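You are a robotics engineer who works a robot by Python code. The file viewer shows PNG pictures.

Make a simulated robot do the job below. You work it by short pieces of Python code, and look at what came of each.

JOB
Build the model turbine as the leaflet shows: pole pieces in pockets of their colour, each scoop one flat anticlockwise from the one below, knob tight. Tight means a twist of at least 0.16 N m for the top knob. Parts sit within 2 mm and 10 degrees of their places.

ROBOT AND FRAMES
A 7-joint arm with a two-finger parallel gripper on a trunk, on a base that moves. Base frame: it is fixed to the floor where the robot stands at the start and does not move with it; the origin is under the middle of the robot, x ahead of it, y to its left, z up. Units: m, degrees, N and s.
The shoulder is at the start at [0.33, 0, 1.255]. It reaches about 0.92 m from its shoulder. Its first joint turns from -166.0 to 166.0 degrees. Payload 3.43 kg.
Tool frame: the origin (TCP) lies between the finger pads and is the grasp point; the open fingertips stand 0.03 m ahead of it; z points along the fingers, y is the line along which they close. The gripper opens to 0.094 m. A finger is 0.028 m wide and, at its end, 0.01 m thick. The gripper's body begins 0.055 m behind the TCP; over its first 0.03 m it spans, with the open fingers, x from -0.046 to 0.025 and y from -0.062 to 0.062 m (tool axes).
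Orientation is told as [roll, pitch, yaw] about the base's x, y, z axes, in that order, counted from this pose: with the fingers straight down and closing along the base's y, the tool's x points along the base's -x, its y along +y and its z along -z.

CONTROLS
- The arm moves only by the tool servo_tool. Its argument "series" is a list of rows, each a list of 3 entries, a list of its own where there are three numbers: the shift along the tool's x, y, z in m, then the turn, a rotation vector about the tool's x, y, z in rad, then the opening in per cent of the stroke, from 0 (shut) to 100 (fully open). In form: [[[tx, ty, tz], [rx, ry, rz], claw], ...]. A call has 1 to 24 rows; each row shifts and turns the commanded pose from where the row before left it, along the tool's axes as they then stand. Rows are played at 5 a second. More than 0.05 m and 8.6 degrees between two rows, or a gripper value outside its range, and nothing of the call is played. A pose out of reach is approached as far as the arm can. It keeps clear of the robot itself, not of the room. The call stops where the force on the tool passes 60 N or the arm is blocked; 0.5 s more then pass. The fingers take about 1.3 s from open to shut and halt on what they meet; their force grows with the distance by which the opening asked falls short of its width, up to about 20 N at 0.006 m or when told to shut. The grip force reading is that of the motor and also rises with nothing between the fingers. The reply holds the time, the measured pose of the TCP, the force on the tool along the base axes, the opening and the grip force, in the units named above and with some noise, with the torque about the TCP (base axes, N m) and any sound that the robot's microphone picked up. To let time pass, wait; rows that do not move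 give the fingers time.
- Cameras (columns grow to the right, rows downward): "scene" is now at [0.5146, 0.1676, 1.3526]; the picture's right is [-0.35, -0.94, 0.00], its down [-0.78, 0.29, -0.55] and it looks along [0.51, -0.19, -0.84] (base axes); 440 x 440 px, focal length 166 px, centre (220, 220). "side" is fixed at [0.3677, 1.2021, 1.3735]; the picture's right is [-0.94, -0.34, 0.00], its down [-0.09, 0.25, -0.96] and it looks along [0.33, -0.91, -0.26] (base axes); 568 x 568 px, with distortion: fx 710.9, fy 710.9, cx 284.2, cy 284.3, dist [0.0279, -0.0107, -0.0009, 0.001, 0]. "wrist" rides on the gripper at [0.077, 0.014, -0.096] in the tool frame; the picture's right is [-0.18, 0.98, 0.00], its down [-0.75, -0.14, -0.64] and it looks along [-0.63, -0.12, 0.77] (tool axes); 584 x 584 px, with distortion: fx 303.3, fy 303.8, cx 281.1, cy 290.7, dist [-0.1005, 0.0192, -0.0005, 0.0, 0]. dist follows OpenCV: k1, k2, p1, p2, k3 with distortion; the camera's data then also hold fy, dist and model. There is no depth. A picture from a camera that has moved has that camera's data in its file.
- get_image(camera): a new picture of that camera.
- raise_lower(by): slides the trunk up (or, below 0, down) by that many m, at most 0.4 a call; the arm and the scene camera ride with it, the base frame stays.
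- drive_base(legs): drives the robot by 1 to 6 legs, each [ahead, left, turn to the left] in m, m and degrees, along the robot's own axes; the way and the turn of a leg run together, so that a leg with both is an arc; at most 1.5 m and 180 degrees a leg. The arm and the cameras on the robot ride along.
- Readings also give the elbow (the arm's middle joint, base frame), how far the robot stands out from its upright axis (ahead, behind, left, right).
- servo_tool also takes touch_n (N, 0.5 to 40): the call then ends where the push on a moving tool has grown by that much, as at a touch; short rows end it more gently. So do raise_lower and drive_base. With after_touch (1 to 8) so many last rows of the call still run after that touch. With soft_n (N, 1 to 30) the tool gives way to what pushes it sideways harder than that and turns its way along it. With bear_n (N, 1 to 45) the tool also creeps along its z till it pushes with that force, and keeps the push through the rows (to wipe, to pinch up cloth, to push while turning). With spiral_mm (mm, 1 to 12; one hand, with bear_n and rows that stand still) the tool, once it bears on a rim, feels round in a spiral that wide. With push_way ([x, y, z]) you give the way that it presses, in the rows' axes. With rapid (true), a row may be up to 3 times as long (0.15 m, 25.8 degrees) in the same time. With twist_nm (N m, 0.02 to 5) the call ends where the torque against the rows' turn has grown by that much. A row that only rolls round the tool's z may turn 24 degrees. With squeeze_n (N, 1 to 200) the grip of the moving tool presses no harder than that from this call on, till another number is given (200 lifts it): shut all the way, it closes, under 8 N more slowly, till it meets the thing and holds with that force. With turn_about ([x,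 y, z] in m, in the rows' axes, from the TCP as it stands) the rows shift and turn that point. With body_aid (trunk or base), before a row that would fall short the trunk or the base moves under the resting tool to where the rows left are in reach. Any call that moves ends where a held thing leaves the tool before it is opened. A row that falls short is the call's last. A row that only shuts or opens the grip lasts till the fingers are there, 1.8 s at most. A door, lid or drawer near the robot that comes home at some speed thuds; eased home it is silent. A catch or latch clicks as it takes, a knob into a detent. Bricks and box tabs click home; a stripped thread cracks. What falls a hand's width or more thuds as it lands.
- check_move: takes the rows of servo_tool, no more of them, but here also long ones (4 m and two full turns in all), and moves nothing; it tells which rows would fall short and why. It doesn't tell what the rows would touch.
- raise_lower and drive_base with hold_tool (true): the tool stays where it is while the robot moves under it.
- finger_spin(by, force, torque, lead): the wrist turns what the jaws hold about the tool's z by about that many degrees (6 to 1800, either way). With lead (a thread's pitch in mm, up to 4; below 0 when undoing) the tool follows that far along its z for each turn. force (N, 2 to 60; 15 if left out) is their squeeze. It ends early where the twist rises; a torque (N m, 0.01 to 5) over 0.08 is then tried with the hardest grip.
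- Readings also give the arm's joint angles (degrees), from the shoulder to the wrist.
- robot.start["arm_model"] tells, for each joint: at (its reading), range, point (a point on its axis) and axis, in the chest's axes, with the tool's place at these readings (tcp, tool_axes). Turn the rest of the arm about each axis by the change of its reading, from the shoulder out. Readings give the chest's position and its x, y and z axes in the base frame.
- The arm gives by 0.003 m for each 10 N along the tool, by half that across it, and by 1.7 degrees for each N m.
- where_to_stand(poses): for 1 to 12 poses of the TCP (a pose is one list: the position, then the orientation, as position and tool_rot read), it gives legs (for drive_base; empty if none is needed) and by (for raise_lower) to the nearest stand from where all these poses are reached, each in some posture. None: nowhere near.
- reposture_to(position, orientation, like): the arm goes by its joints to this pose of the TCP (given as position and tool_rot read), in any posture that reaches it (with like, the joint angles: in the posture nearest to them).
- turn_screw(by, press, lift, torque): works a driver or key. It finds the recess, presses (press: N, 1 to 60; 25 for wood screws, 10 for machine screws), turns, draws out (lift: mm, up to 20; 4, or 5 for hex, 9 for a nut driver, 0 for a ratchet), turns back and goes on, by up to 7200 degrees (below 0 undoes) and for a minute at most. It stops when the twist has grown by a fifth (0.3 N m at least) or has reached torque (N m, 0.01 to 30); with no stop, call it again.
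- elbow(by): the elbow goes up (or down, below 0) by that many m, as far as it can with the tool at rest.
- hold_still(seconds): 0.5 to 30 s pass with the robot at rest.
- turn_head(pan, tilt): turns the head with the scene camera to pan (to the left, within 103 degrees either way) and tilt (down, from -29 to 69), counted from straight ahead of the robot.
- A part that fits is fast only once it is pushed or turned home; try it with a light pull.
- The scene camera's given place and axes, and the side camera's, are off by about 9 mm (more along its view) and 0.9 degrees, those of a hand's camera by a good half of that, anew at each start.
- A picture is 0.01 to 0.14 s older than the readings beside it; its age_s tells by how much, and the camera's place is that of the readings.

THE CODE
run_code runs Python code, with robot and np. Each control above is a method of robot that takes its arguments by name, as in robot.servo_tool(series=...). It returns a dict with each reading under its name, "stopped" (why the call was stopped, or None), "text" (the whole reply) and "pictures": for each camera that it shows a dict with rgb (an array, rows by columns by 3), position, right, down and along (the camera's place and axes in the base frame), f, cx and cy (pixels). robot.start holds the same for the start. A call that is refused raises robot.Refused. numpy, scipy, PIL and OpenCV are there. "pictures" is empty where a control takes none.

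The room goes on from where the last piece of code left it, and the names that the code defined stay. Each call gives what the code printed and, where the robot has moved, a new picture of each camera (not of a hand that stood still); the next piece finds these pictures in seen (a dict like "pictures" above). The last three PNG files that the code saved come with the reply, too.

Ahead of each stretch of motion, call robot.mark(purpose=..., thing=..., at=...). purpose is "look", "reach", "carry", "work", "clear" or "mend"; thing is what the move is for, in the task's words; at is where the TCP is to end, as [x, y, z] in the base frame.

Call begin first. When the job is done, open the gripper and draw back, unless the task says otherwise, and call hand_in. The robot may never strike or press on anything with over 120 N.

Request:
begin()

```text
The code runs in /workdir/runs/start0.
t: 0.0
position: [0.5425, -0.3662, 1.3219]
tool_rot: [0.0, -0.1, -0.1]
force: [0.1, 0.2, -0.1]
ft_torque: [-0.01, -0.01, 0.03]
width: 0.0942
finger_force: 0.1
joint angles: [110.0, 104.6, -54.3, 112.4, 119.7, -115.2, 13.9]
elbow: [0.2374, -0.3423, 1.3703]
trunk travel left (down, up): [-0.45, 0.16]
robot x, y, heading: [0.0018, -0.0, 0.0]
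stands out: [0.589, 0.45, 0.29, 0.43]
chest position: [0.3306, 0.0007, 1.2547]
chest axes: [[1.0, 0.0, -0.0001], [0.0, 1.0, 0.0001], [0.0001, -0.0001, 1.0]]
head pan, tilt: [-20.6, 56.6]
at 0 s; pictures: scene, wrist, side
```

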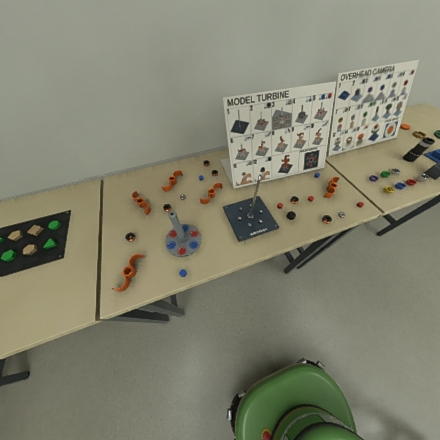

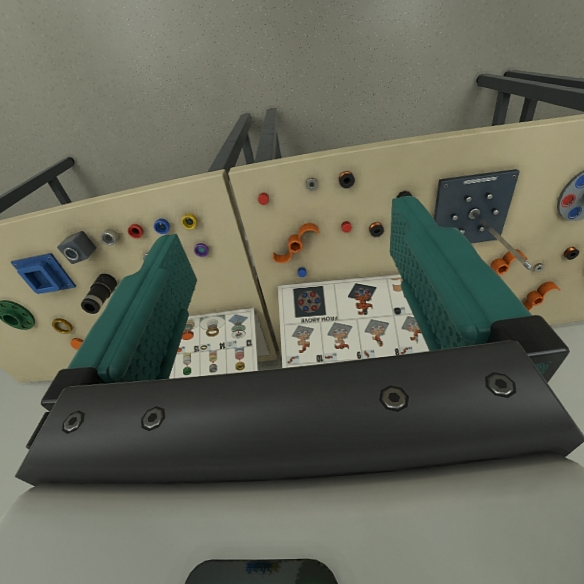

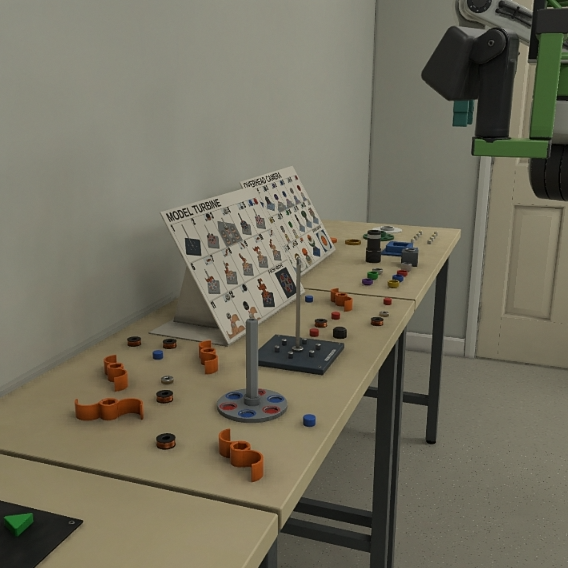

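```python
import numpy as np, cv2
from PIL import Image
print(robot.start.keys())
for k,v in robot.start.items():
    if k not in('pictures',): print(k, v)
for c,p in robot.start['pictures'].items():
    print(c,{k:(v if k!='rgb' else v.shape) for k,v in p.items()})
def crop(p,box,s,name):
    im=Image.fromarray(p['rgb'] if isinstance(p,dict) else p).crop(box)
    im=im.resize((int(im.width*s),int(im.height*s)),Image.LANCZOS); im.save(name); return im
P0=robot.start['pictures']
crop(P0['scene'],(100,60,380,310),4,'a.png')
crop(P0['side'],(60,160,420,500),3,'b.png')
crop(P0['wrist'],(240,140,584,380),3,'c.png')
```

```text
dict_keys(['stopped', 'text', 't', 'position', 'tool_rot', 'force', 'ft_torque', 'width', 'finger_force', 'joint angles', 'elbow', 'trunk travel left (down, up)', 'robot x, y, heading', 'stands out', 'chest position', 'chest axes', 'head pan, tilt', 'pictures', 'arm_model'])
stopped None
text t: 0.0
position: [0.5425, -0.3662, 1.3219]
tool_rot: [0.0, -0.1, -0.1]
force: [0.1, 0.2, -0.1]
ft_torque: [-0.01, -0.01, 0.03]
width: 0.0942
finger_force: 0.1
joint angles: [110.0, 104.6, -54.3, 112.4, 119.7, -115.2, 13.9]
elbow: [0.2374, -0.3423, 1.3703]
trunk travel left (down, up): [-0.45, 0.16]
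robot x, y, heading: [0.0018, -0.0, 0.0]
stands out: [0.589, 0.45, 0.29, 0.43]
chest position: [0.3306, 0.0007, 1.2547]
chest axes: [[1.0, 0.0, -0.0001], [0.0, 1.0, 0.0001], [0.0001, -0.0001, 1.0]]
head pan, tilt: [-20.6, 56.6]
t 0.0
position [0.5425, -0.3662, 1.3219]
tool_rot [0.0, -0.1, -0.1]
force [0.1, 0.2, -0.1]
ft_torque [-0.01, -0.01, 0.03]
width 0.0942
finger_force 0.1
joint angles [110.0, 104.6, -54.3, 112.4, 119.7, -115.2, 13.9]
elbow [0.2374, -0.3423, 1.3703]
trunk travel left (down, up) [-0.45, 0.16]
robot x, y, heading [0.0018, -0.0, 0.0]
stands out [0.589, 0.45, 0.29, 0.43]
chest position [0.3306, 0.0007, 1.2547]
chest axes [[1.0, 0.0, -0.0001], [0.0, 1.0, 0.0001], [0.0001, -0.0001, 1.0]]
head pan, tilt [-20.6, 56.6]
arm_model {'at': [109.99, 104.62, -54.32, 112.38, 119.67, -115.16, 13.92], 'range': [[-164.0, 164.0], [-66.0, 124.0], [-147.0, 147.0], [2.0, 147.0], [-164.0, 164.0], [-115.0, 115.0], [-172.0, 172.0]], 'point': [[-0.0001, 0.0001, 0.1003], [-0.0001, 0.0001, 0.0003], [-0.037, -0.1011, 0.0283], [-0.0924, -0.3425, 0.1151], [0.0003, -0.3531, 0.1767], [0.2123, -0.3672, 0.272], [0.2123, -0.3672, 0.202]], 'axis': [[0.0001, -0.0001, -1.0], [-0.9397, 0.3419, -0.0001], [-0.3309, -0.9093, 0.2524], [-0.478, 0.3922, 0.7859], [0.8783, 0.2174, 0.4258], [0.24, -0.9708, 0.0005], [0.0007, -0.0004, -1.0]], 'slides': [False, False, False, False, False, False, False], 'tcp': [0.2124, -0.3673, 0.067], 'tool_axes': [[-1.0, 0.0006, -0.0007], [0.0006, 1.0, -0.0004], [0.0007, -0.0004, -1.0]]}
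scene {'position': array([0.5146, 0.1676, 1.3526]), 'right': array([-0.3521, -0.936 ,  0.    ]), 'down': array([-0.7817,  0.2941, -0.55  ]), 'along': array([ 0.5148, -0.1936, -0.8352]), 'f': 165.6, 'cx': 220.0, 'cy': 220.0, 'age_s': 0.039, 'rgb': (440, 440, 3)}
wrist {'position': array([ 0.4648, -0.3534,  1.4173]), 'right': array([ 0.1852,  0.9827, -0.0015]), 'down': array([ 0.7534, -0.141 ,  0.6423]), 'along': array([ 0.6309, -0.1201, -0.7665]), 'f': 303.3, 'cx': 281.1, 'cy': 290.7, 'fy': 303.8, 'dist': array([-0.1005,  0.0192, -0.0005,  0.    ,  0.    ]), 'model': 'radial', 'age_s': 0.031, 'rgb': (584, 584, 3)}
side {'position': array([0.3677, 1.2021, 1.3735]), 'right': array([-0.9399, -0.3415,  0.    ]), 'down': array([-0.09  ,  0.2476, -0.9647]), 'along': array([ 0.3295, -0.9067, -0.2635]), 'f': 710.9, 'cx': 284.2, 'cy': 284.3, 'fy': 710.9, 'dist': array([ 0.0279, -0.0107, -0.0009,  0.001 ,  0.    ]), 'model': 'radial', 'age_s': 0.022, 'rgb': (568, 568, 3)}
at 0 s; pictures: a.png, b.png, c.png
```

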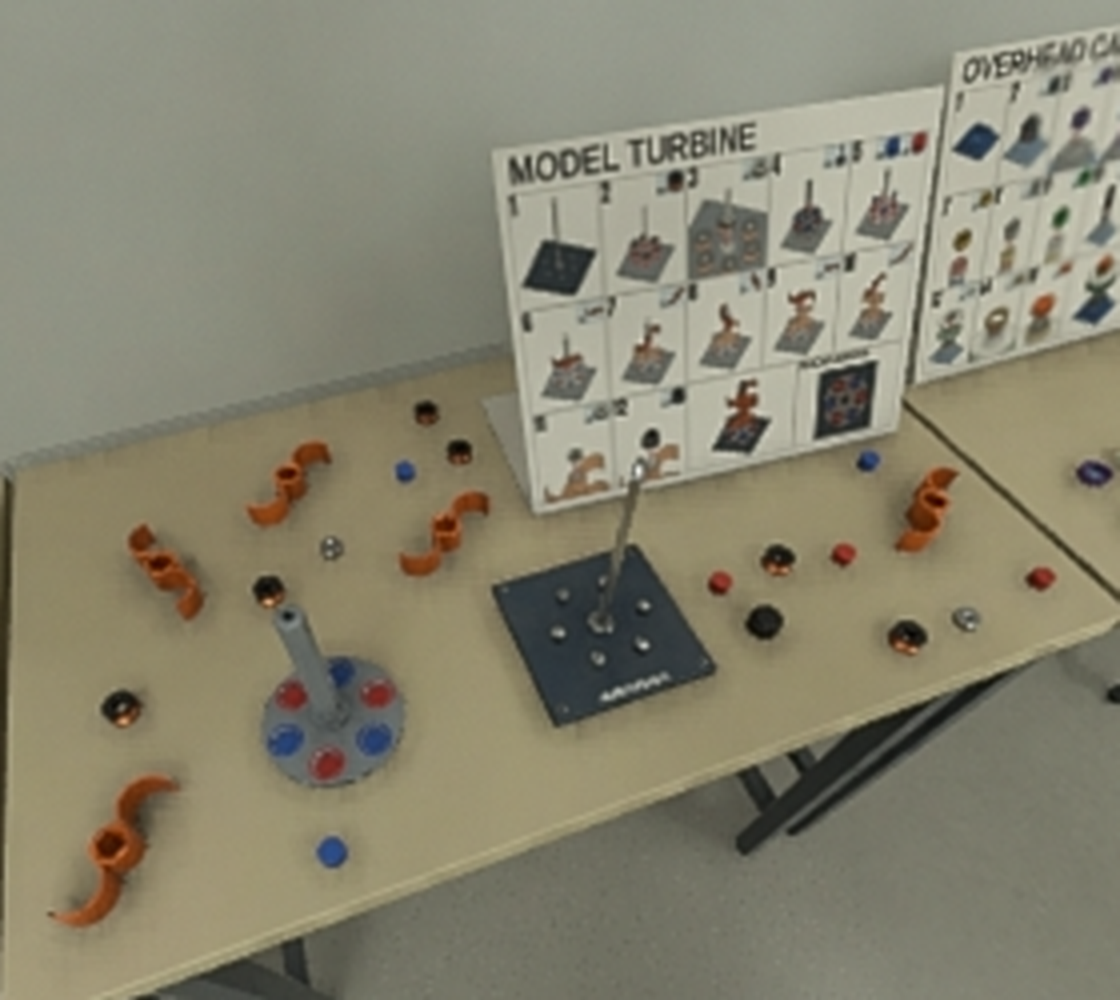

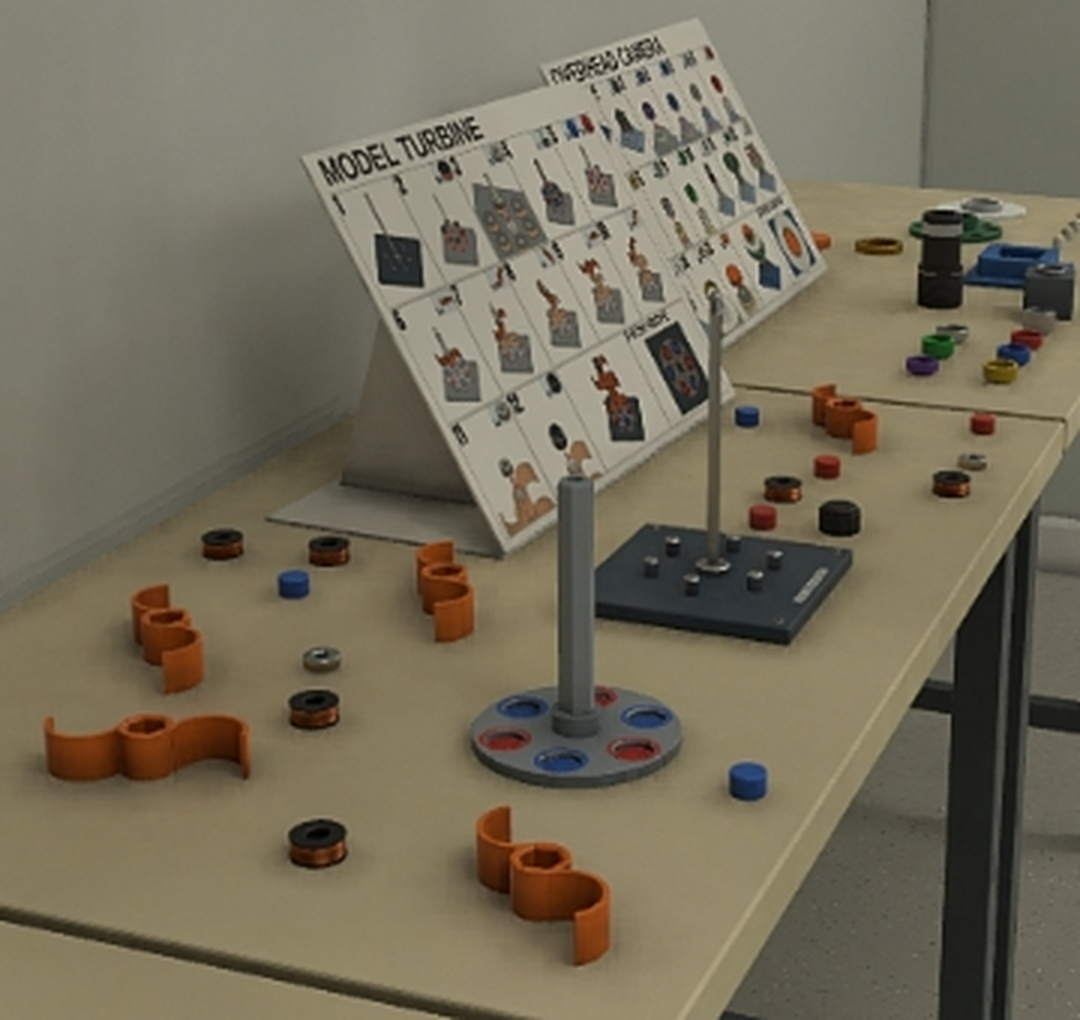

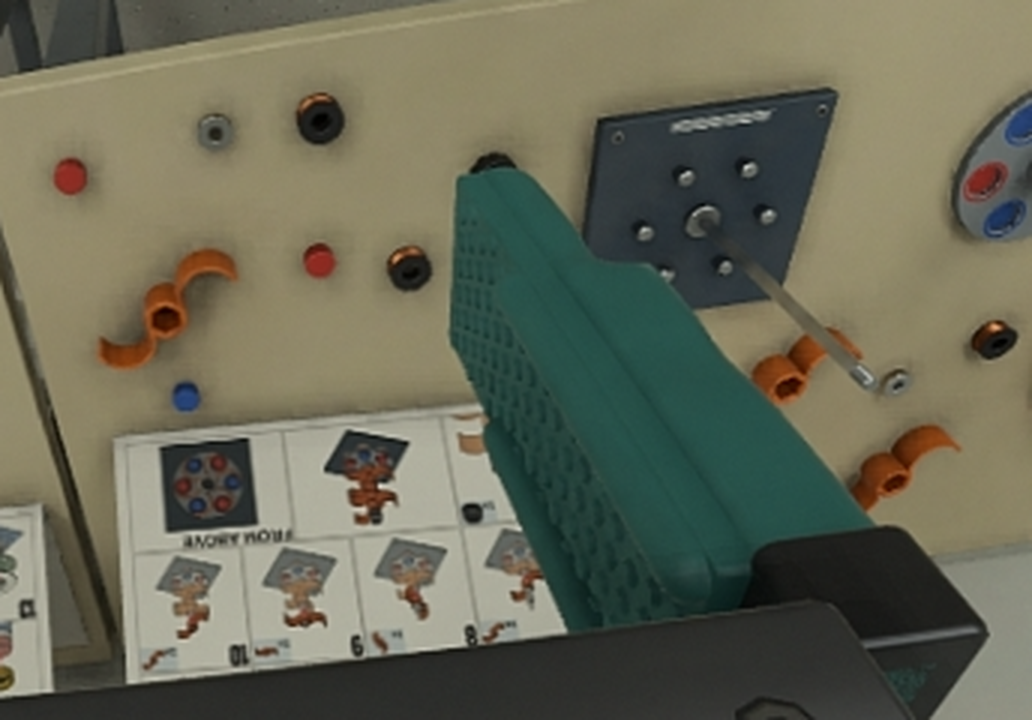

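```python
from scipy.spatial.transform import Rotation as Rot
from scipy.optimize import least_squares
def Kd(p):
    K=np.array([[p['f'],0,p['cx']],[0,p.get('fy',p['f']),p['cy']],[0,0,1.]])
    return K,np.array(p.get('dist',np.zeros(5)),float)
def Rc(p):
    R=np.array([p['right'],p['down'],p['along']],float).T
    u,s,vt=np.linalg.svd(R); return u@vt
def ray(p,uv):
    K,d=Kd(p); n=cv2.undistortPointsIter(np.array(uv,float).reshape(-1,1,2),K,d,None,None,(3,50,1e-9)).reshape(-1,2)
    v=np.c_[n,np.ones(len(n))]@Rc(p).T
    v/=np.linalg.norm(v,axis=1)[:,None]
    return v[0] if np.ndim(uv)==1 else v
def proj(p,X):
    K,d=Kd(p); Y=(np.atleast_2d(X)-p['position'])@Rc(p)
    uv=cv2.projectPoints(Y.reshape(-1,1,3),np.zeros(3),np.zeros(3),K,d)[0].reshape(-1,2)
    return uv[0] if np.ndim(X)==1 else uv
def onz(p,uv,z):
    v=ray(p,uv); o=np.array(p['position'])
    if v.ndim==1: return o+v*(z-o[2])/v[2]
    return o+v*((z-o[2])/v[:,2])[:,None]
def tri(obs):
    A=np.zeros((3,3));b=np.zeros(3)
    for p,uv in obs:
        v=ray(p,uv);M=np.eye(3)-np.outer(v,v);A+=M;b+=M@p['position']
    X=np.linalg.solve(A,b)
    return X,[np.round(proj(p,X)-np.array(uv),1) for p,uv in obs]
def avg(cam,n=8):
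    ps=[robot.get_image(camera=cam)['pictures'][cam] for i in range(n)]
    p=dict(ps[0]); p['rgb']=np.clip(np.mean([q['rgb'].astype(float) for q in ps],0)+.5,0,255).astype(np.uint8)
    for k in('position','right','down','along'): p[k]=np.mean([q[k] for q in ps],0)
    return p
S0=avg('scene');D0=avg('side');W0=avg('wrist')
print(robot.get_image(camera='scene')['text'])
crop(S0,(215,75,345,195),8,'a.png')
crop(D0,(150,185,320,355),6,'b.png')
np.set_printoptions(precision=4,suppress=True)
def s(x,y): return (100+x/4-.5,60+y/4-.5)
def d(x,y): return (60+x/3-.5,160+y/3-.5)
def w(x,y): return (240+x/3-.5,140+y/3-.5)
for nm,ob in dict(axle_top=[(S0,s(640,465)),(D0,d(715,297)),(W0,w(868,383))],
  axle_bot=[(S0,s(601,622)),(D0,d(713,566)),(W0,w(703,220))],
  red1=[(S0,s(1042,577)),(D0,d(983,422)),(W0,w(70,176))],
  blue=[(S0,s(868,460)),(D0,d(747,415)),(W0,w(186,396))],
  blue2=[(S0,s(332,851)),(D0,d(748,778))],
  tube=[(S0,s(289,614)),(D0,d(576,480))],
  coil=[(S0,s(120,705)),(D0,d(318,832))]).items():
    print(nm,*tri(ob))
```

```text
taken
axle_top [ 0.7821 -0.0335  1.0669] [array([-2. , -0.1]), array([3.6, 0.6]), array([-1.6,  2.9])]
axle_bot [ 0.7822 -0.0345  0.8895] [array([-1.9,  0.9]), array([ 3.8, -0.5]), array([-2. ,  3.7])]
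red1 [ 0.6885 -0.4305  0.8852] [array([-1.4,  1. ]), array([ 3.3, -0.2]), array([0.2, 4.9])]
blue [ 0.8718 -0.3854  0.883 ] [array([-1.5,  1. ]), array([3.7, 0.7]), array([-0.2,  4.7])]
blue2 [0.6818 0.2208 0.8712] [array([-0.2, -0.4]), array([0.6, 0.3])]
tube [0.7876 0.1956 1.0156] [array([-0.4, -0.9]), array([1.1, 1. ])]
coil [0.861  0.3559 0.8722] [array([-0.4, -0.9]), array([1.7, 1.3])]
at 0 s; pictures: a.png, b.png
```

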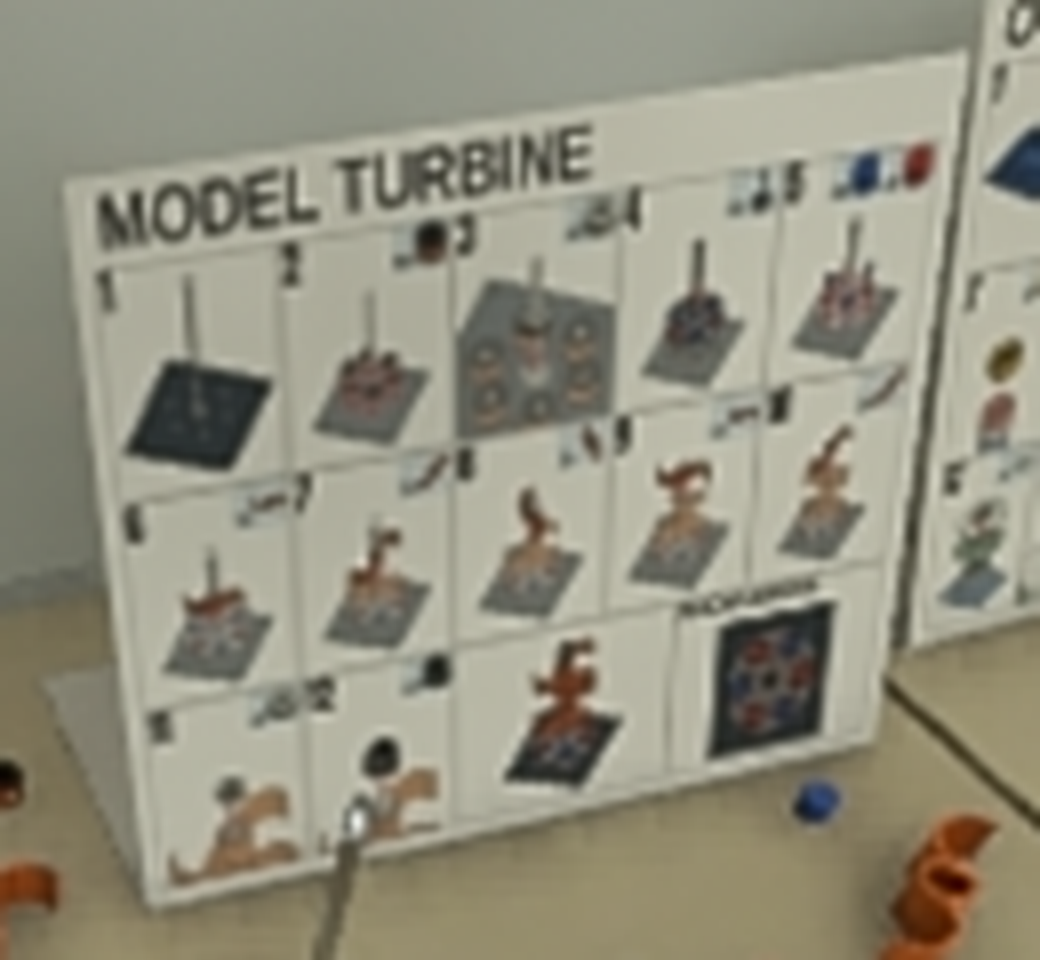

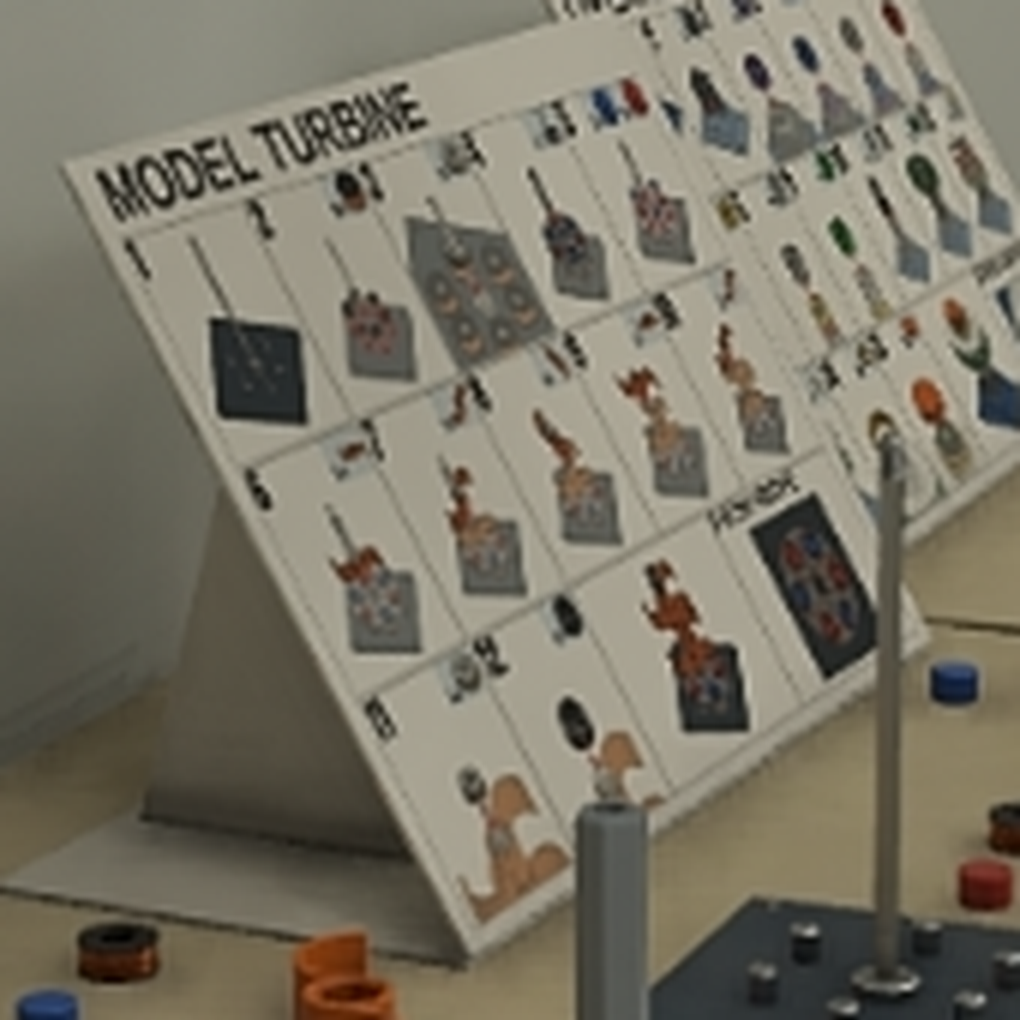

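```python
r=robot.get_image(camera='wrist'); print(r.keys(), {k:v for k,v in r['pictures']['wrist'].items() if k!='rgb'})
pts=dict(
 coilA=((120,705),(318,832)),coilB=((268,588),(314,698)),coilC=((426,410),(222,537)),coilD=((459,449),(329,543)),
 coilE=((778,556),(783,483)),coilF=((908,634),(952,478)),
 blueA=((332,850),(748,770)),blueB=((404,469),(293,577)),blueC=((868,459),(747,411)),
 redA=((720,581),(762,511)),redB=((844,552),(827,461)),redC=((1042,576),(983,418)),
 washA=((331,547),(322,654)),washB=((966,618),(972,458)),knob=((765,620),(839,508)),
 scA=((111,846),(541,853)),scB=((158,566),(148,724)),scC=((288,474),(165,618)),scD=((446,526),(445,570)),scE=((934,501),(845,403)),
 tube=((289,614),(576,480)),axtop=((640,465),(715,297)),axbot=((601,622),(713,566)),
 lfTL=((494,150),(302,155)),lfBL=((534,514),(503,555)),lfBR=((897,432),(735,397)),
 plFL=((556,724),(790,628)),plFR=((715,667),(852,549)),plBR=((634,545),(648,524)))
M0={}
for k,(a,b) in pts.items():
    X,e=tri([(S0,s(*a)),(D0,d(*b))]); M0[k]=X; print(k,X,e)
crop(D0,(400,0,568,210),5,'a.png')
crop(W0,(0,130,584,584),2,'b.png')
```

```text
dict_keys(['stopped', 'text', 'taken', 'pictures']) {'position': array([ 0.4648, -0.3534,  1.4173]), 'right': array([ 0.1852,  0.9827, -0.0015]), 'down': array([ 0.7534, -0.141 ,  0.6423]), 'along': array([ 0.6309, -0.1201, -0.7665]), 'f': 303.3, 'cx': 281.1, 'cy': 290.7, 'fy': 303.8, 'dist': array([-0.1005,  0.0192, -0.0005,  0.    ,  0.    ]), 'model': 'radial', 'age_s': 0.031}
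coilA [0.861  0.3559 0.8722] [array([-0.4, -0.9]), array([1.7, 1.3])]
coilB [0.9387 0.2196 0.8748] [array([-0.5, -1.1]), array([1.8, 1.7])]
coilC [1.1302 0.0052 0.8753] [array([-0.3, -1.1]), array([1.5, 1.8])]
coilD [ 1.0541 -0.0074  0.8764] [array([-0.4, -1.1]), array([1.5, 1.7])]
coilE [ 0.802  -0.2358  0.8793] [array([-0.3, -0.6]), array([1.1, 0.6])]
coilF [ 0.6868 -0.2876  0.8809] [array([-0.5, -0.6]), array([1.1, 0.3])]
blueA [0.6815 0.2203 0.8754] [array([-0.2, -0.5]), array([0.9, 0.4])]
blueB [1.0454 0.0568 0.8758] [array([-0.4, -1. ]), array([1.5, 1.7])]
blueC [ 0.8829 -0.4014  0.8803] [array([-0.4, -0.9]), array([1.4, 0.9])]
redA [ 0.7963 -0.1691  0.8793] [array([-0.4, -0.9]), array([1.4, 0.8])]
redB [ 0.7849 -0.2963  0.88  ] [array([-0.5, -0.8]), array([1.4, 0.6])]
redC [ 0.6956 -0.4427  0.8832] [array([-0.7, -0.8]), array([1.4, 0.3])]
washA [0.9705 0.1536 0.871 ] [array([-0.4, -1. ]), array([1.7, 1.6])]
washB [ 0.6843 -0.3494  0.8782] [array([-0.7, -0.8]), array([1.4, 0.3])]
knob [ 0.7419 -0.178   0.8852] [array([-0.6, -0.9]), array([1.6, 0.7])]
scA [0.7364 0.3637 0.8874] [array([-0.5, -1.1]), array([2. , 1.2])]
scB [0.9888 0.3077 0.8882] [array([-0.6, -1.3]), array([2.1, 2.2])]
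scC [1.067  0.172  0.8875] [array([-0.4, -1. ]), array([1.6, 1.8])]
scD [0.9403 0.0458 0.8904] [array([-0.4, -1.1]), array([1.7, 1.6])]
scE [ 0.8004 -0.4042  0.895 ] [array([-0.6, -0.9]), array([1.6, 0.7])]
tube [0.7876 0.1956 1.0156] [array([-0.4, -0.9]), array([1.1, 1. ])]
axtop [ 0.7893 -0.0424  1.0628] [array([-0.5, -1.5]), array([1.6, 1.4])]
axbot [ 0.7913 -0.0459  0.8817] [array([-0.4, -0.8]), array([1.3, 0.7])]
lfTL [ 1.0921 -0.0589  1.1315] [array([-0.3, -1.9]), array([1. , 2.2])]
lfBL [ 0.9433 -0.0482  0.8685] [array([-0.3, -0.9]), array([1.4, 1.2])]
lfBR [ 0.9169 -0.4738  0.8693] [array([-0.4, -1. ]), array([1.5, 1. ])]
plFL [0.7159 0.0301 0.8781] [array([-0.3, -0.6]), array([1.1, 0.5])]
plFR [ 0.7165 -0.1151  0.8799] [array([-0.3, -0.6]), array([1. , 0.4])]
plBR [ 0.8634 -0.1168  0.8784] [array([-0.3, -0.8]), array([1.3, 0.9])]
at 0 s; pictures: a.png, b.png
```

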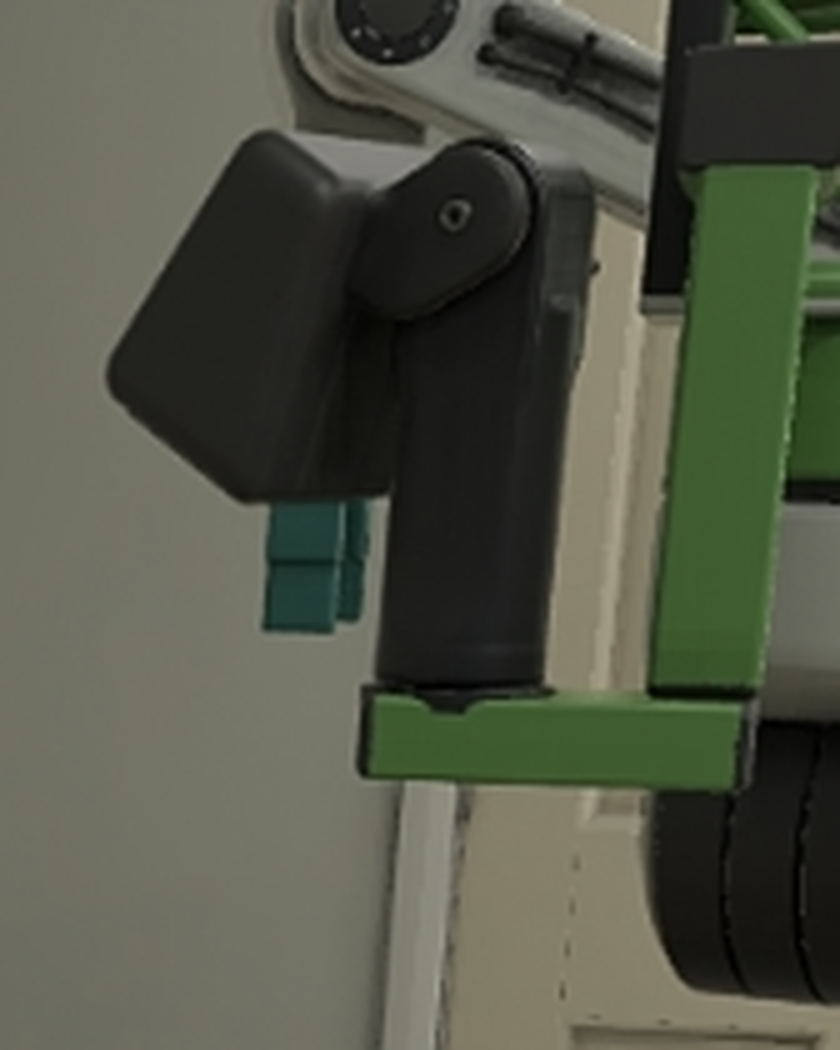

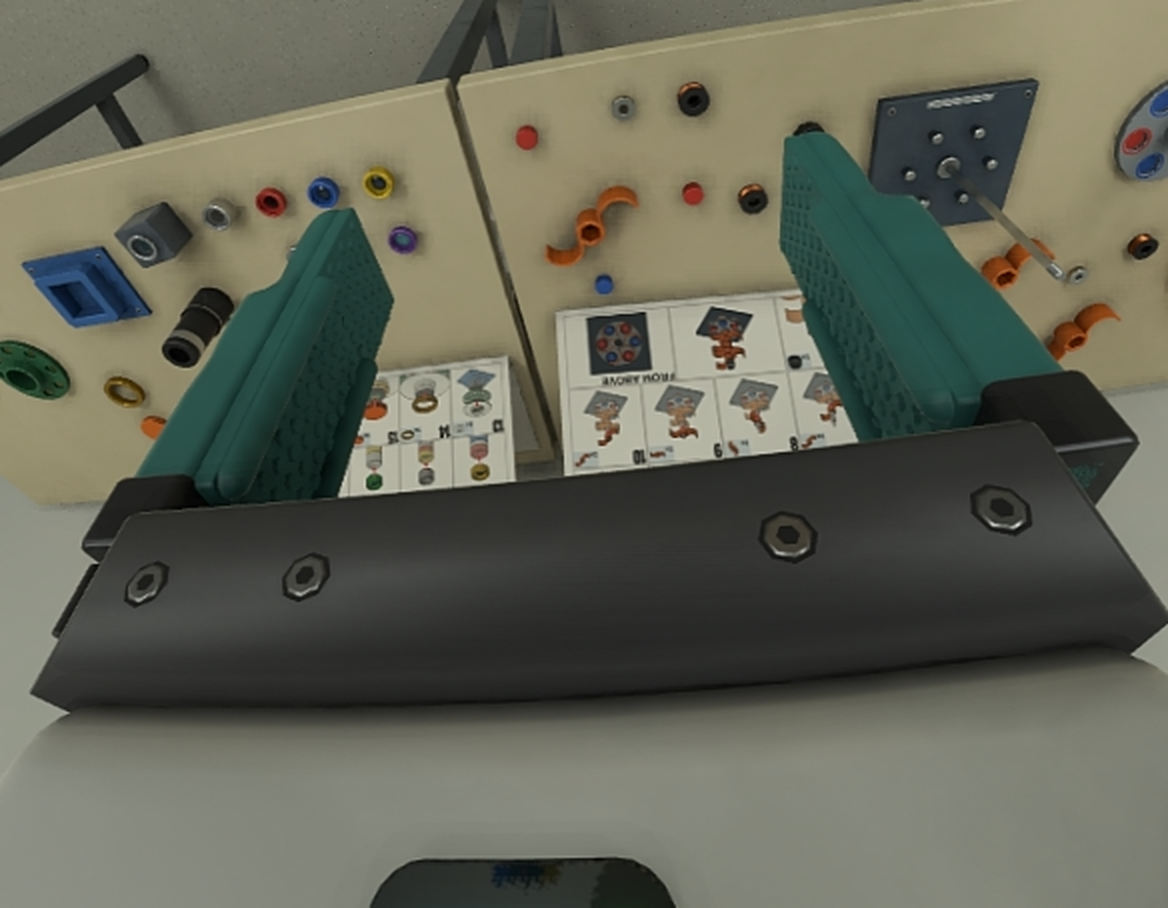

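```python
from scipy.spatial.transform import Slerp
R0=np.diag([-1.,1,-1])
def Rrpy(rpy): return Rot.from_euler('xyz',rpy,degrees=True).as_matrix()@R0
def rpy(R): return Rot.from_matrix(R@R0).as_euler('xyz',degrees=True)
def RT(yaw,tilt): return Rrpy([0,-tilt,yaw])
# nominal hand-eye from start readings
Rs=Rrpy(robot.start['tool_rot']); ps=np.array(robot.start['position'])
cN=np.array([0.077,0.014,-0.096]); 
print((W0['position']-ps)@Rs, Rs.T@Rc(W0))
RcN=Rs.T@Rc(W0)
def fakecam(p,R):
    q=dict(W0); C=R@RcN; q.update(position=p+R@cN,right=C[:,0],down=C[:,1],along=C[:,2]); return q
BL,BR,TL=M0['lfBL'],M0['lfBR'],M0['lfTL']
def overlay(p,R):
    q=fakecam(np.array(p),R); im=W0['rgb'].copy()
    for a in np.linspace(0,1,6):
        L=np.array([BL+a*(BR-BL)+b*(TL-BL) for b in np.linspace(0,.88,10)]); cv2.polylines(im,[proj(q,L).astype(np.int32)],False,(255,0,0),1)
    for b in np.linspace(0,.88,4):
        L=np.array([BL+a*(BR-BL)+b*(TL-BL) for a in np.linspace(0,1,10)]); cv2.polylines(im,[proj(q,L).astype(np.int32)],False,(255,0,0),1)
    for k,X in M0.items():
        Y=(X-q['position'])@Rc(q)
        if Y[2]>0.02 and np.abs(Y[:2]/Y[2]).max()<1.3: cv2.circle(im,tuple(proj(q,X).astype(int).tolist()),4,(255,255,0),1)
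    return im
ims=[overlay([0.74,-0.29,1.22],RT(0,28)),overlay([0.82,-0.27,1.15],RT(10,40)),overlay([0.84,-0.26,1.12],RT(0,42)),overlay([0.80,-0.28,1.05],RT(40,30))]
Image.fromarray(np.vstack([np.hstack(ims[:2]),np.hstack(ims[2:])])).save('a.png')
```

```text
[ 0.0776  0.0127 -0.0955] [[-0.1835 -0.7548 -0.6298]
 [ 0.983  -0.1397 -0.119 ]
 [ 0.0018 -0.6409  0.7676]]
at 0 s; pictures: a.png
```

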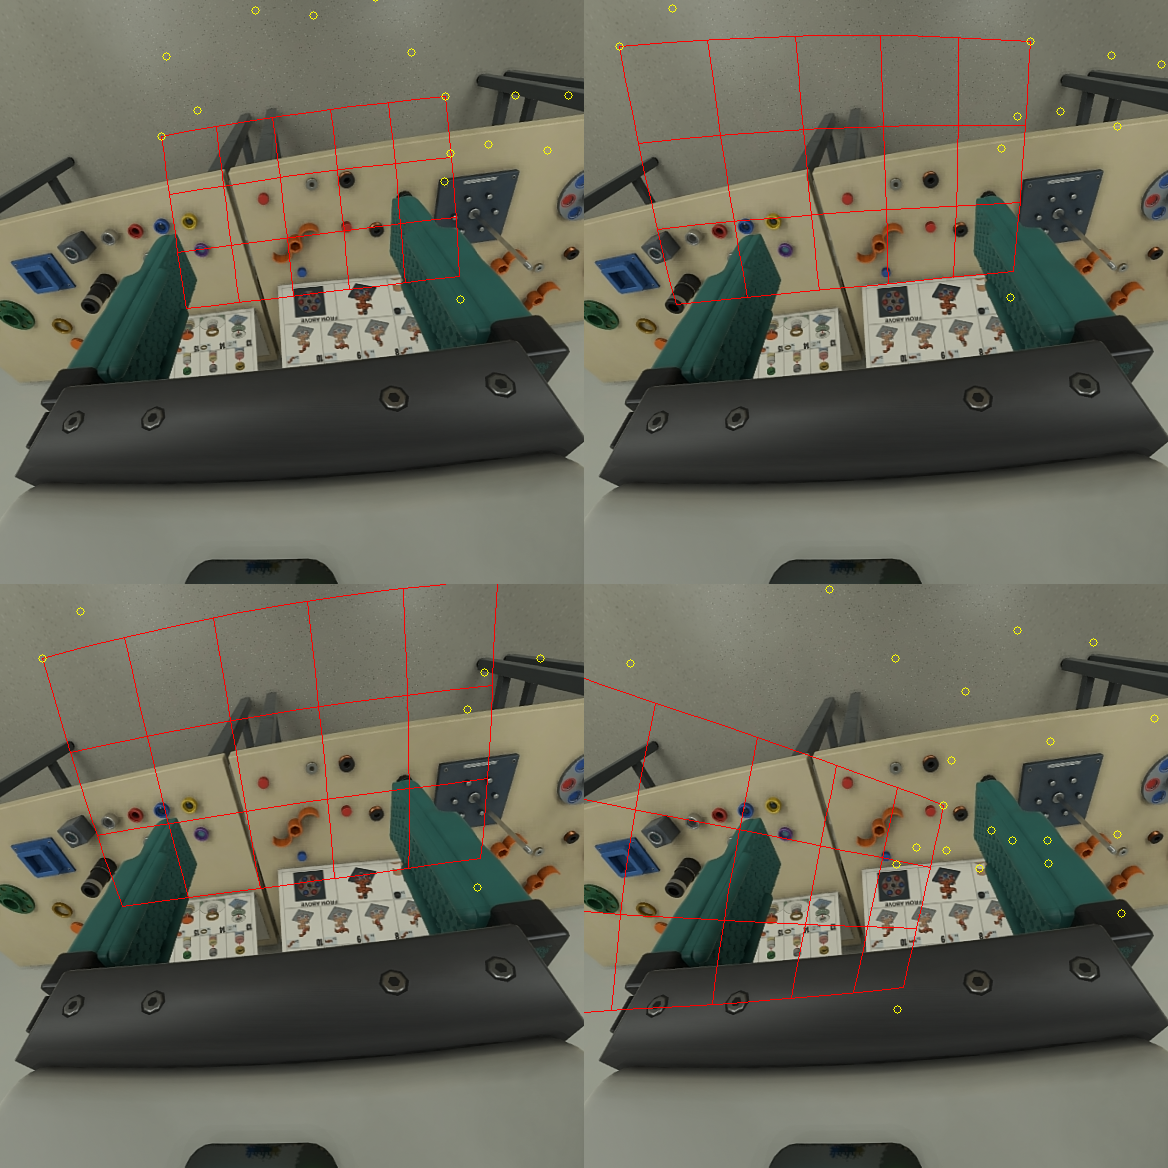

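```python
ST=dict(p=ps.copy(),R=Rs.copy(),claw=100.,last=robot.start)
LOG=[];PICS=[]
def meas(r): return np.array(r['position'],float),Rrpy(r['tool_rot'])
def pct(wd): return float(np.clip(wd/0.094*100,0,100))
def dense(wps,blend=0.04):
    # polyline with rounded corners in (position, orientation)
    def L(a,b): return max(np.linalg.norm(b[0]-a[0]),0.3*Rot.from_matrix(a[1].T@b[1]).magnitude(),1e-9)
    def mix(a,b,t): return (a[0]+(b[0]-a[0])*t, a[1]@Rot.from_rotvec(Rot.from_matrix(a[1].T@b[1]).as_rotvec()*t).as_matrix())
    out=[wps[0]];cur=wps[0]
    for i in range(1,len(wps)):
        a,b=wps[i-1],wps[i]
        if i<len(wps)-1:
            c=wps[i+1]; rr=min(blend,0.5*L(a,b),0.5*L(b,c))
            e=mix(b,a,rr/L(a,b)); f=mix(b,c,rr/L(b,c))
            out+=[mix(cur,e,t) for t in np.linspace(0,1,30)[1:]]
            out+=[mix(mix(e,b,t),mix(b,f,t),t) for t in np.linspace(0,1,16)[1:]]
            cur=f
        else: out+=[mix(cur,b,t) for t in np.linspace(0,1,30)[1:]]
    return out,mix
def plan(wps,claw=None,step=0.042,ang=7.8,blend=0.04,ease=True,start=None,clawspan=(0,1)):
    p0,Rr0=start if start is not None else (ST['p'],ST['R'])
    wps=[(np.array(p0,float),Rr0)]+[(np.array(p,float),R) for p,R in wps]
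    D,mix=dense(wps,blend)
    c=np.r_[0,np.cumsum([max(np.linalg.norm(b[0]-a[0])/step,np.degrees(Rot.from_matrix(a[1].T@b[1]).magnitude())/ang,1e-9) for a,b in zip(D[:-1],D[1:])])]
    T=c[-1]
    if ease and T>1.2:
        n=int(np.ceil(T+1)); wgt=np.ones(n); wgt[0]=wgt[-1]=.5
    else:
        n=max(1,int(np.ceil(T-1e-6))); wgt=np.ones(n)
    sv=np.cumsum(wgt)/wgt.sum()*T
    rows=[];prev=D[0];c0=ST['claw'];c1=c0 if claw is None else claw
    for i,sx in enumerate(sv):
        j=min(max(np.searchsorted(c,sx),1),len(D)-1); q=mix(D[j-1],D[j],np.clip((sx-c[j-1])/(c[j]-c[j-1]),0,1))
        t=prev[1].T@(q[0]-prev[0]); rv=Rot.from_matrix(prev[1].T@q[1]).as_rotvec()
        cl=c1 if (i+1)/n>clawspan[0] else c0
        rows.append([t.tolist(),rv.tolist(),float(cl)]); prev=q
    return rows,prev,c1
def show(r,extra=''):
    print(f"t={r['t']} p={r['position']} rot={r['tool_rot']} F={r['force']} T={r['ft_torque']} w={r['width']} ff={r['finger_force']} q={r['joint angles']} stop={r['stopped']} {extra}")
def go(wps,claw=None,quiet=False,kw={},**k):
    rows,end,c1=plan(wps,claw,**k)
    nch=int(np.ceil(len(rows)/24)); 
    for ch in np.array_split(np.arange(len(rows)),nch):
        r=robot.servo_tool(series=[rows[i] for i in ch],**kw)
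        if r['stopped']: break
    p,R=meas(r); ST['last']=r; ST['claw']=c1
    e=p-end[0]; er=np.degrees(Rot.from_matrix(R@end[1].T).as_rotvec())
    if r['stopped']: ST['p'],ST['R']=p,R
    else: ST['p'],ST['R']=end
    LOG.append((end,r))
    if not quiet: show(r,f"err mm={np.round(e*1e3,1)} deg={np.round(er,2)}")
    return r
def chk(wps,start=None):
    p,R=start if start is not None else (ST['p'],ST['R']); rows=[]
    for q,Q in wps:
        q=np.array(q,float); rows.append([(R.T@(q-p)).tolist(),Rot.from_matrix(R.T@Q).as_rotvec().tolist(),ST['claw']]); p,R=q,Q
    r=robot.check_move(series=rows); print(r['text']); return r
def snap(name,n=4):
    p=avg('wrist',n); p['name']=name; p['cmd']=(ST['p'].copy(),ST['R'].copy()); p['meas']=meas(ST['last']); p['width']=ST['last']['width']; PICS.append(p); return p
chk([([0.74,-0.29,1.22],RT(0,28)),([0.82,-0.265,1.14],RT(10,44)),([0.80,-0.28,1.0],RT(60,30)),([0.80,-0.25,0.905],RT(90,30)),([0.83,-0.075,0.93],RT(90,30))])
robot.mark(purpose='look',thing='leaflet, on the way to the first coil',at=[0.82,-0.265,1.14])
r=go([([0.70,-0.31,1.23],RT(2,20))])
print(r['text'], list(r['pictures'].keys()))
W1=snap('w1'); D1=avg('side',4)
print((W1['position']-W1['meas'][0])@W1['meas'][1], W1['meas'][1].T@Rc(W1))
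```

```text
every row is in reach
t=1.7 p=[0.6978, -0.3091, 1.2272] rot=[-0.2, -19.8, 2.2] F=[-0.4, 0.4, -0.2] T=[0.03, 0.03, -0.01] w=0.0942 ff=0.0 q=[99.8, 99.6, -68.4, 122.3, 101.9, -84.5, 23.9] stop=None err mm=[-2.2  0.9 -2.8] deg=[-0.2   0.19  0.13]
t: 1.7
position: [0.6978, -0.3091, 1.2272]
tool_rot: [-0.2, -19.8, 2.2]
force: [-0.4, 0.4, -0.2]
ft_torque: [0.03, 0.03, -0.01]
width: 0.0942
finger_force: 0.0
joint angles: [99.8, 99.6, -68.4, 122.3, 101.9, -84.5, 23.9]
elbow: [0.3027, -0.3661, 1.3283]
joints allow a turn about the tool's z of: [150.0, -190.0]
trunk travel left (down, up): [-0.45, 0.16]
robot x, y, heading: [0.0018, -0.0, 0.0]
stands out: [0.725, 0.45, 0.29, 0.44]
chest position: [0.3302, -0.0008, 1.2526]
chest axes: [[1.0, 0.0, -0.0001], [0.0, 1.0, 0.0001], [0.0001, -0.0001, 1.0]]
head pan, tilt: [-20.6, 56.6] []
[ 0.0753  0.0139 -0.0969] [[-0.1842 -0.7536 -0.631 ]
 [ 0.9829 -0.1419 -0.1175]
 [-0.001  -0.6419  0.7668]]
at 2 s; pictures: scene, wrist, side
```

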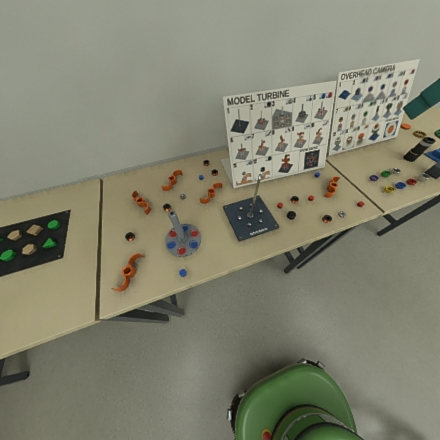

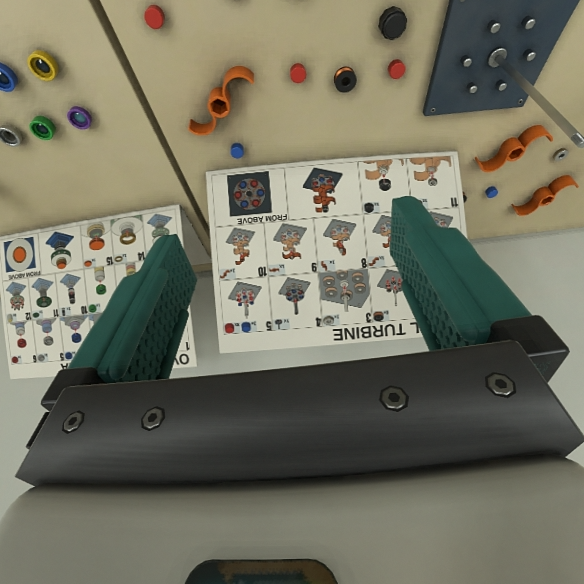

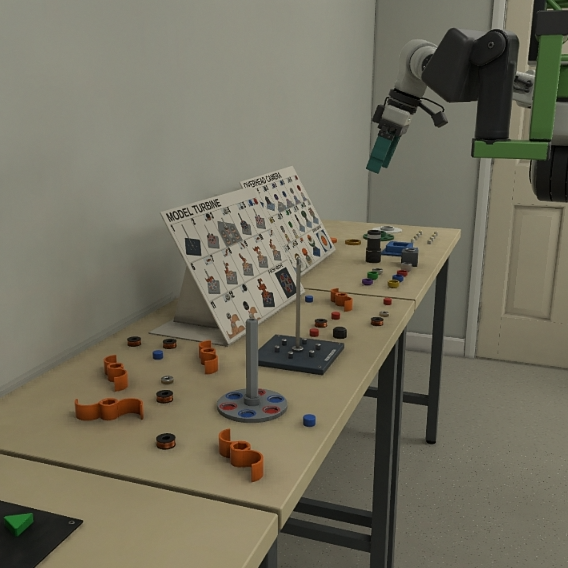

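```python
for q in (W1,seen['wrist'],robot.get_image(camera='wrist')['pictures']['wrist']):
    print(q['position'],q['along'],(q['position']-ST['p'])@ST['R'],q['age_s'])
print(ST['R'].T@Rc(W1))
print(seen['scene']['position'],S0['position'],seen['scene']['along'],S0['along'])
crop(D1,(350,30,470,180),7,'a.png')
def rect(p,BL,BR,TL,name,w=1290,h=900):
    a,b=np.meshgrid(np.linspace(-.02,1.02,w),np.linspace(1.02,-.02,h))
    X=BL+a.reshape(-1,1)*(BR-BL)+b.reshape(-1,1)*(TL-BL)
    uv=proj(p,X).reshape(h,w,2).astype(np.float32)
    im=cv2.remap(p['rgb'],uv[...,0],uv[...,1],cv2.INTER_CUBIC); Image.fromarray(im).save(name); return im
rect(W1,BL,BR,TL,'b.png');
```

```text
[ 0.5937 -0.2989  1.2928] [ 0.8573 -0.0873 -0.5073] [ 0.078   0.0148 -0.0952] 0.028
[ 0.5937 -0.2989  1.2928] [ 0.8573 -0.0873 -0.5073] [ 0.078   0.0148 -0.0952] 0.028
[ 0.5937 -0.2989  1.2928] [ 0.8573 -0.0873 -0.5073] [ 0.078   0.0148 -0.0952] 0.028
[[-0.181  -0.7563 -0.6287]
 [ 0.9835 -0.1379 -0.1172]
 [ 0.0019 -0.6396  0.7687]]
[0.5146 0.1677 1.3504] [0.5146 0.1676 1.3526] [ 0.5148 -0.1936 -0.8351] [ 0.5148 -0.1936 -0.8352]
at 2 s; pictures: a.png, b.png
```

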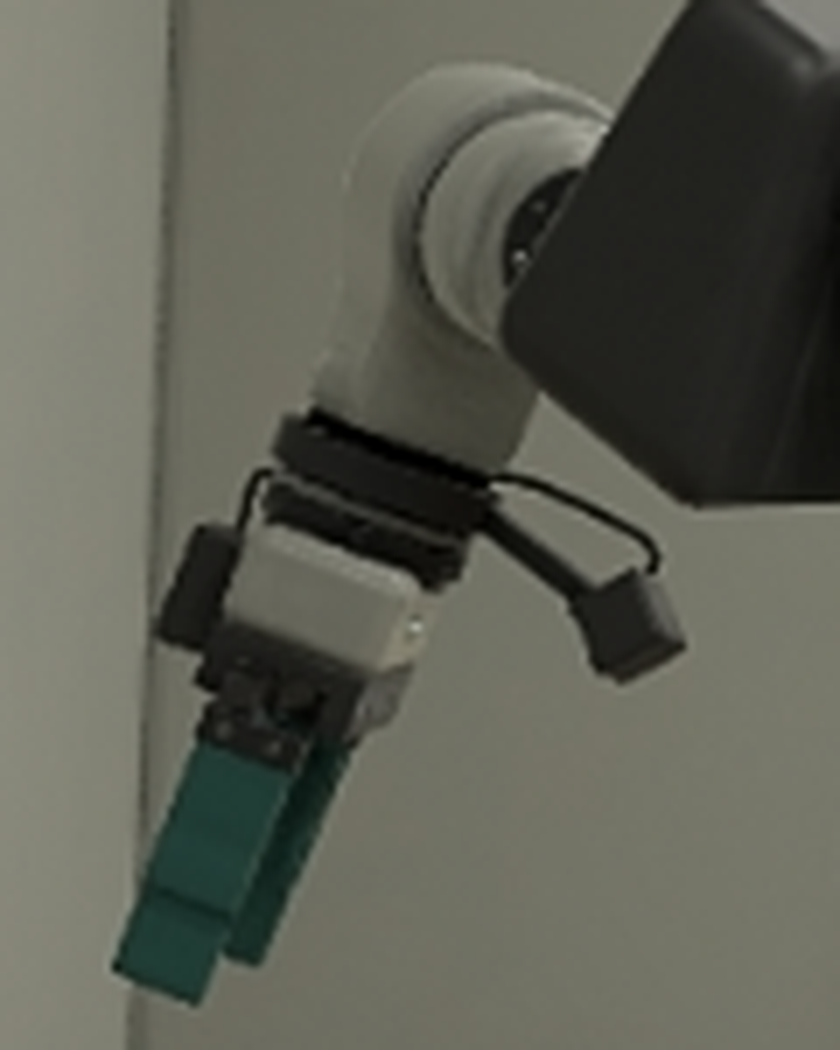

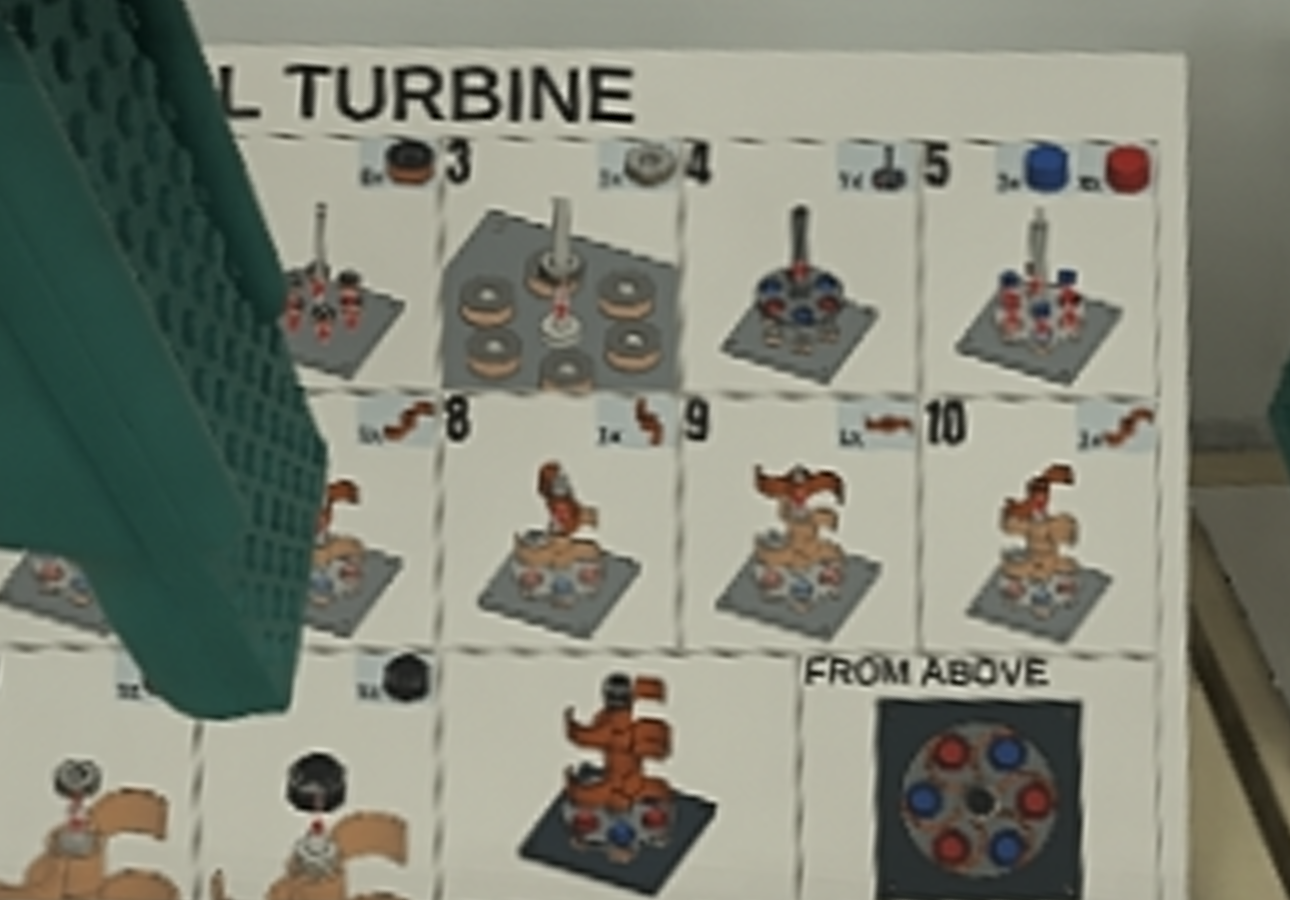

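```python
robot.mark(purpose='reach',thing='coil',at=[0.80,-0.25,0.905])
r=go([([0.80,-0.275,1.10],RT(27,28))])
W2=snap('w2'); D2=avg('side',4)
print((W2['position']-ST['p'])@ST['R'])
rect(W2,BL+[0,0,-.01],BR+[0,0,-.01],TL+[0,0,-.01],'b.png');
crop(D2,(270,110,450,290),5,'a.png')
```

```text
t=3.4 p=[0.7982, -0.2774, 1.0983] rot=[0.0, -27.7, 27.0] F=[-0.6, 1.0, -0.5] T=[0.01, -0.01, 0.01] w=0.0942 ff=0.0 q=[88.6, 84.5, -81.8, 114.6, 89.1, -72.1, -1.5] stop=None err mm=[-1.8 -2.4 -1.7] deg=[-0.14  0.27  0.  ]
[ 0.0805  0.0125 -0.0973]
at 3 s; pictures: scene, wrist, side, b.png, a.png
```

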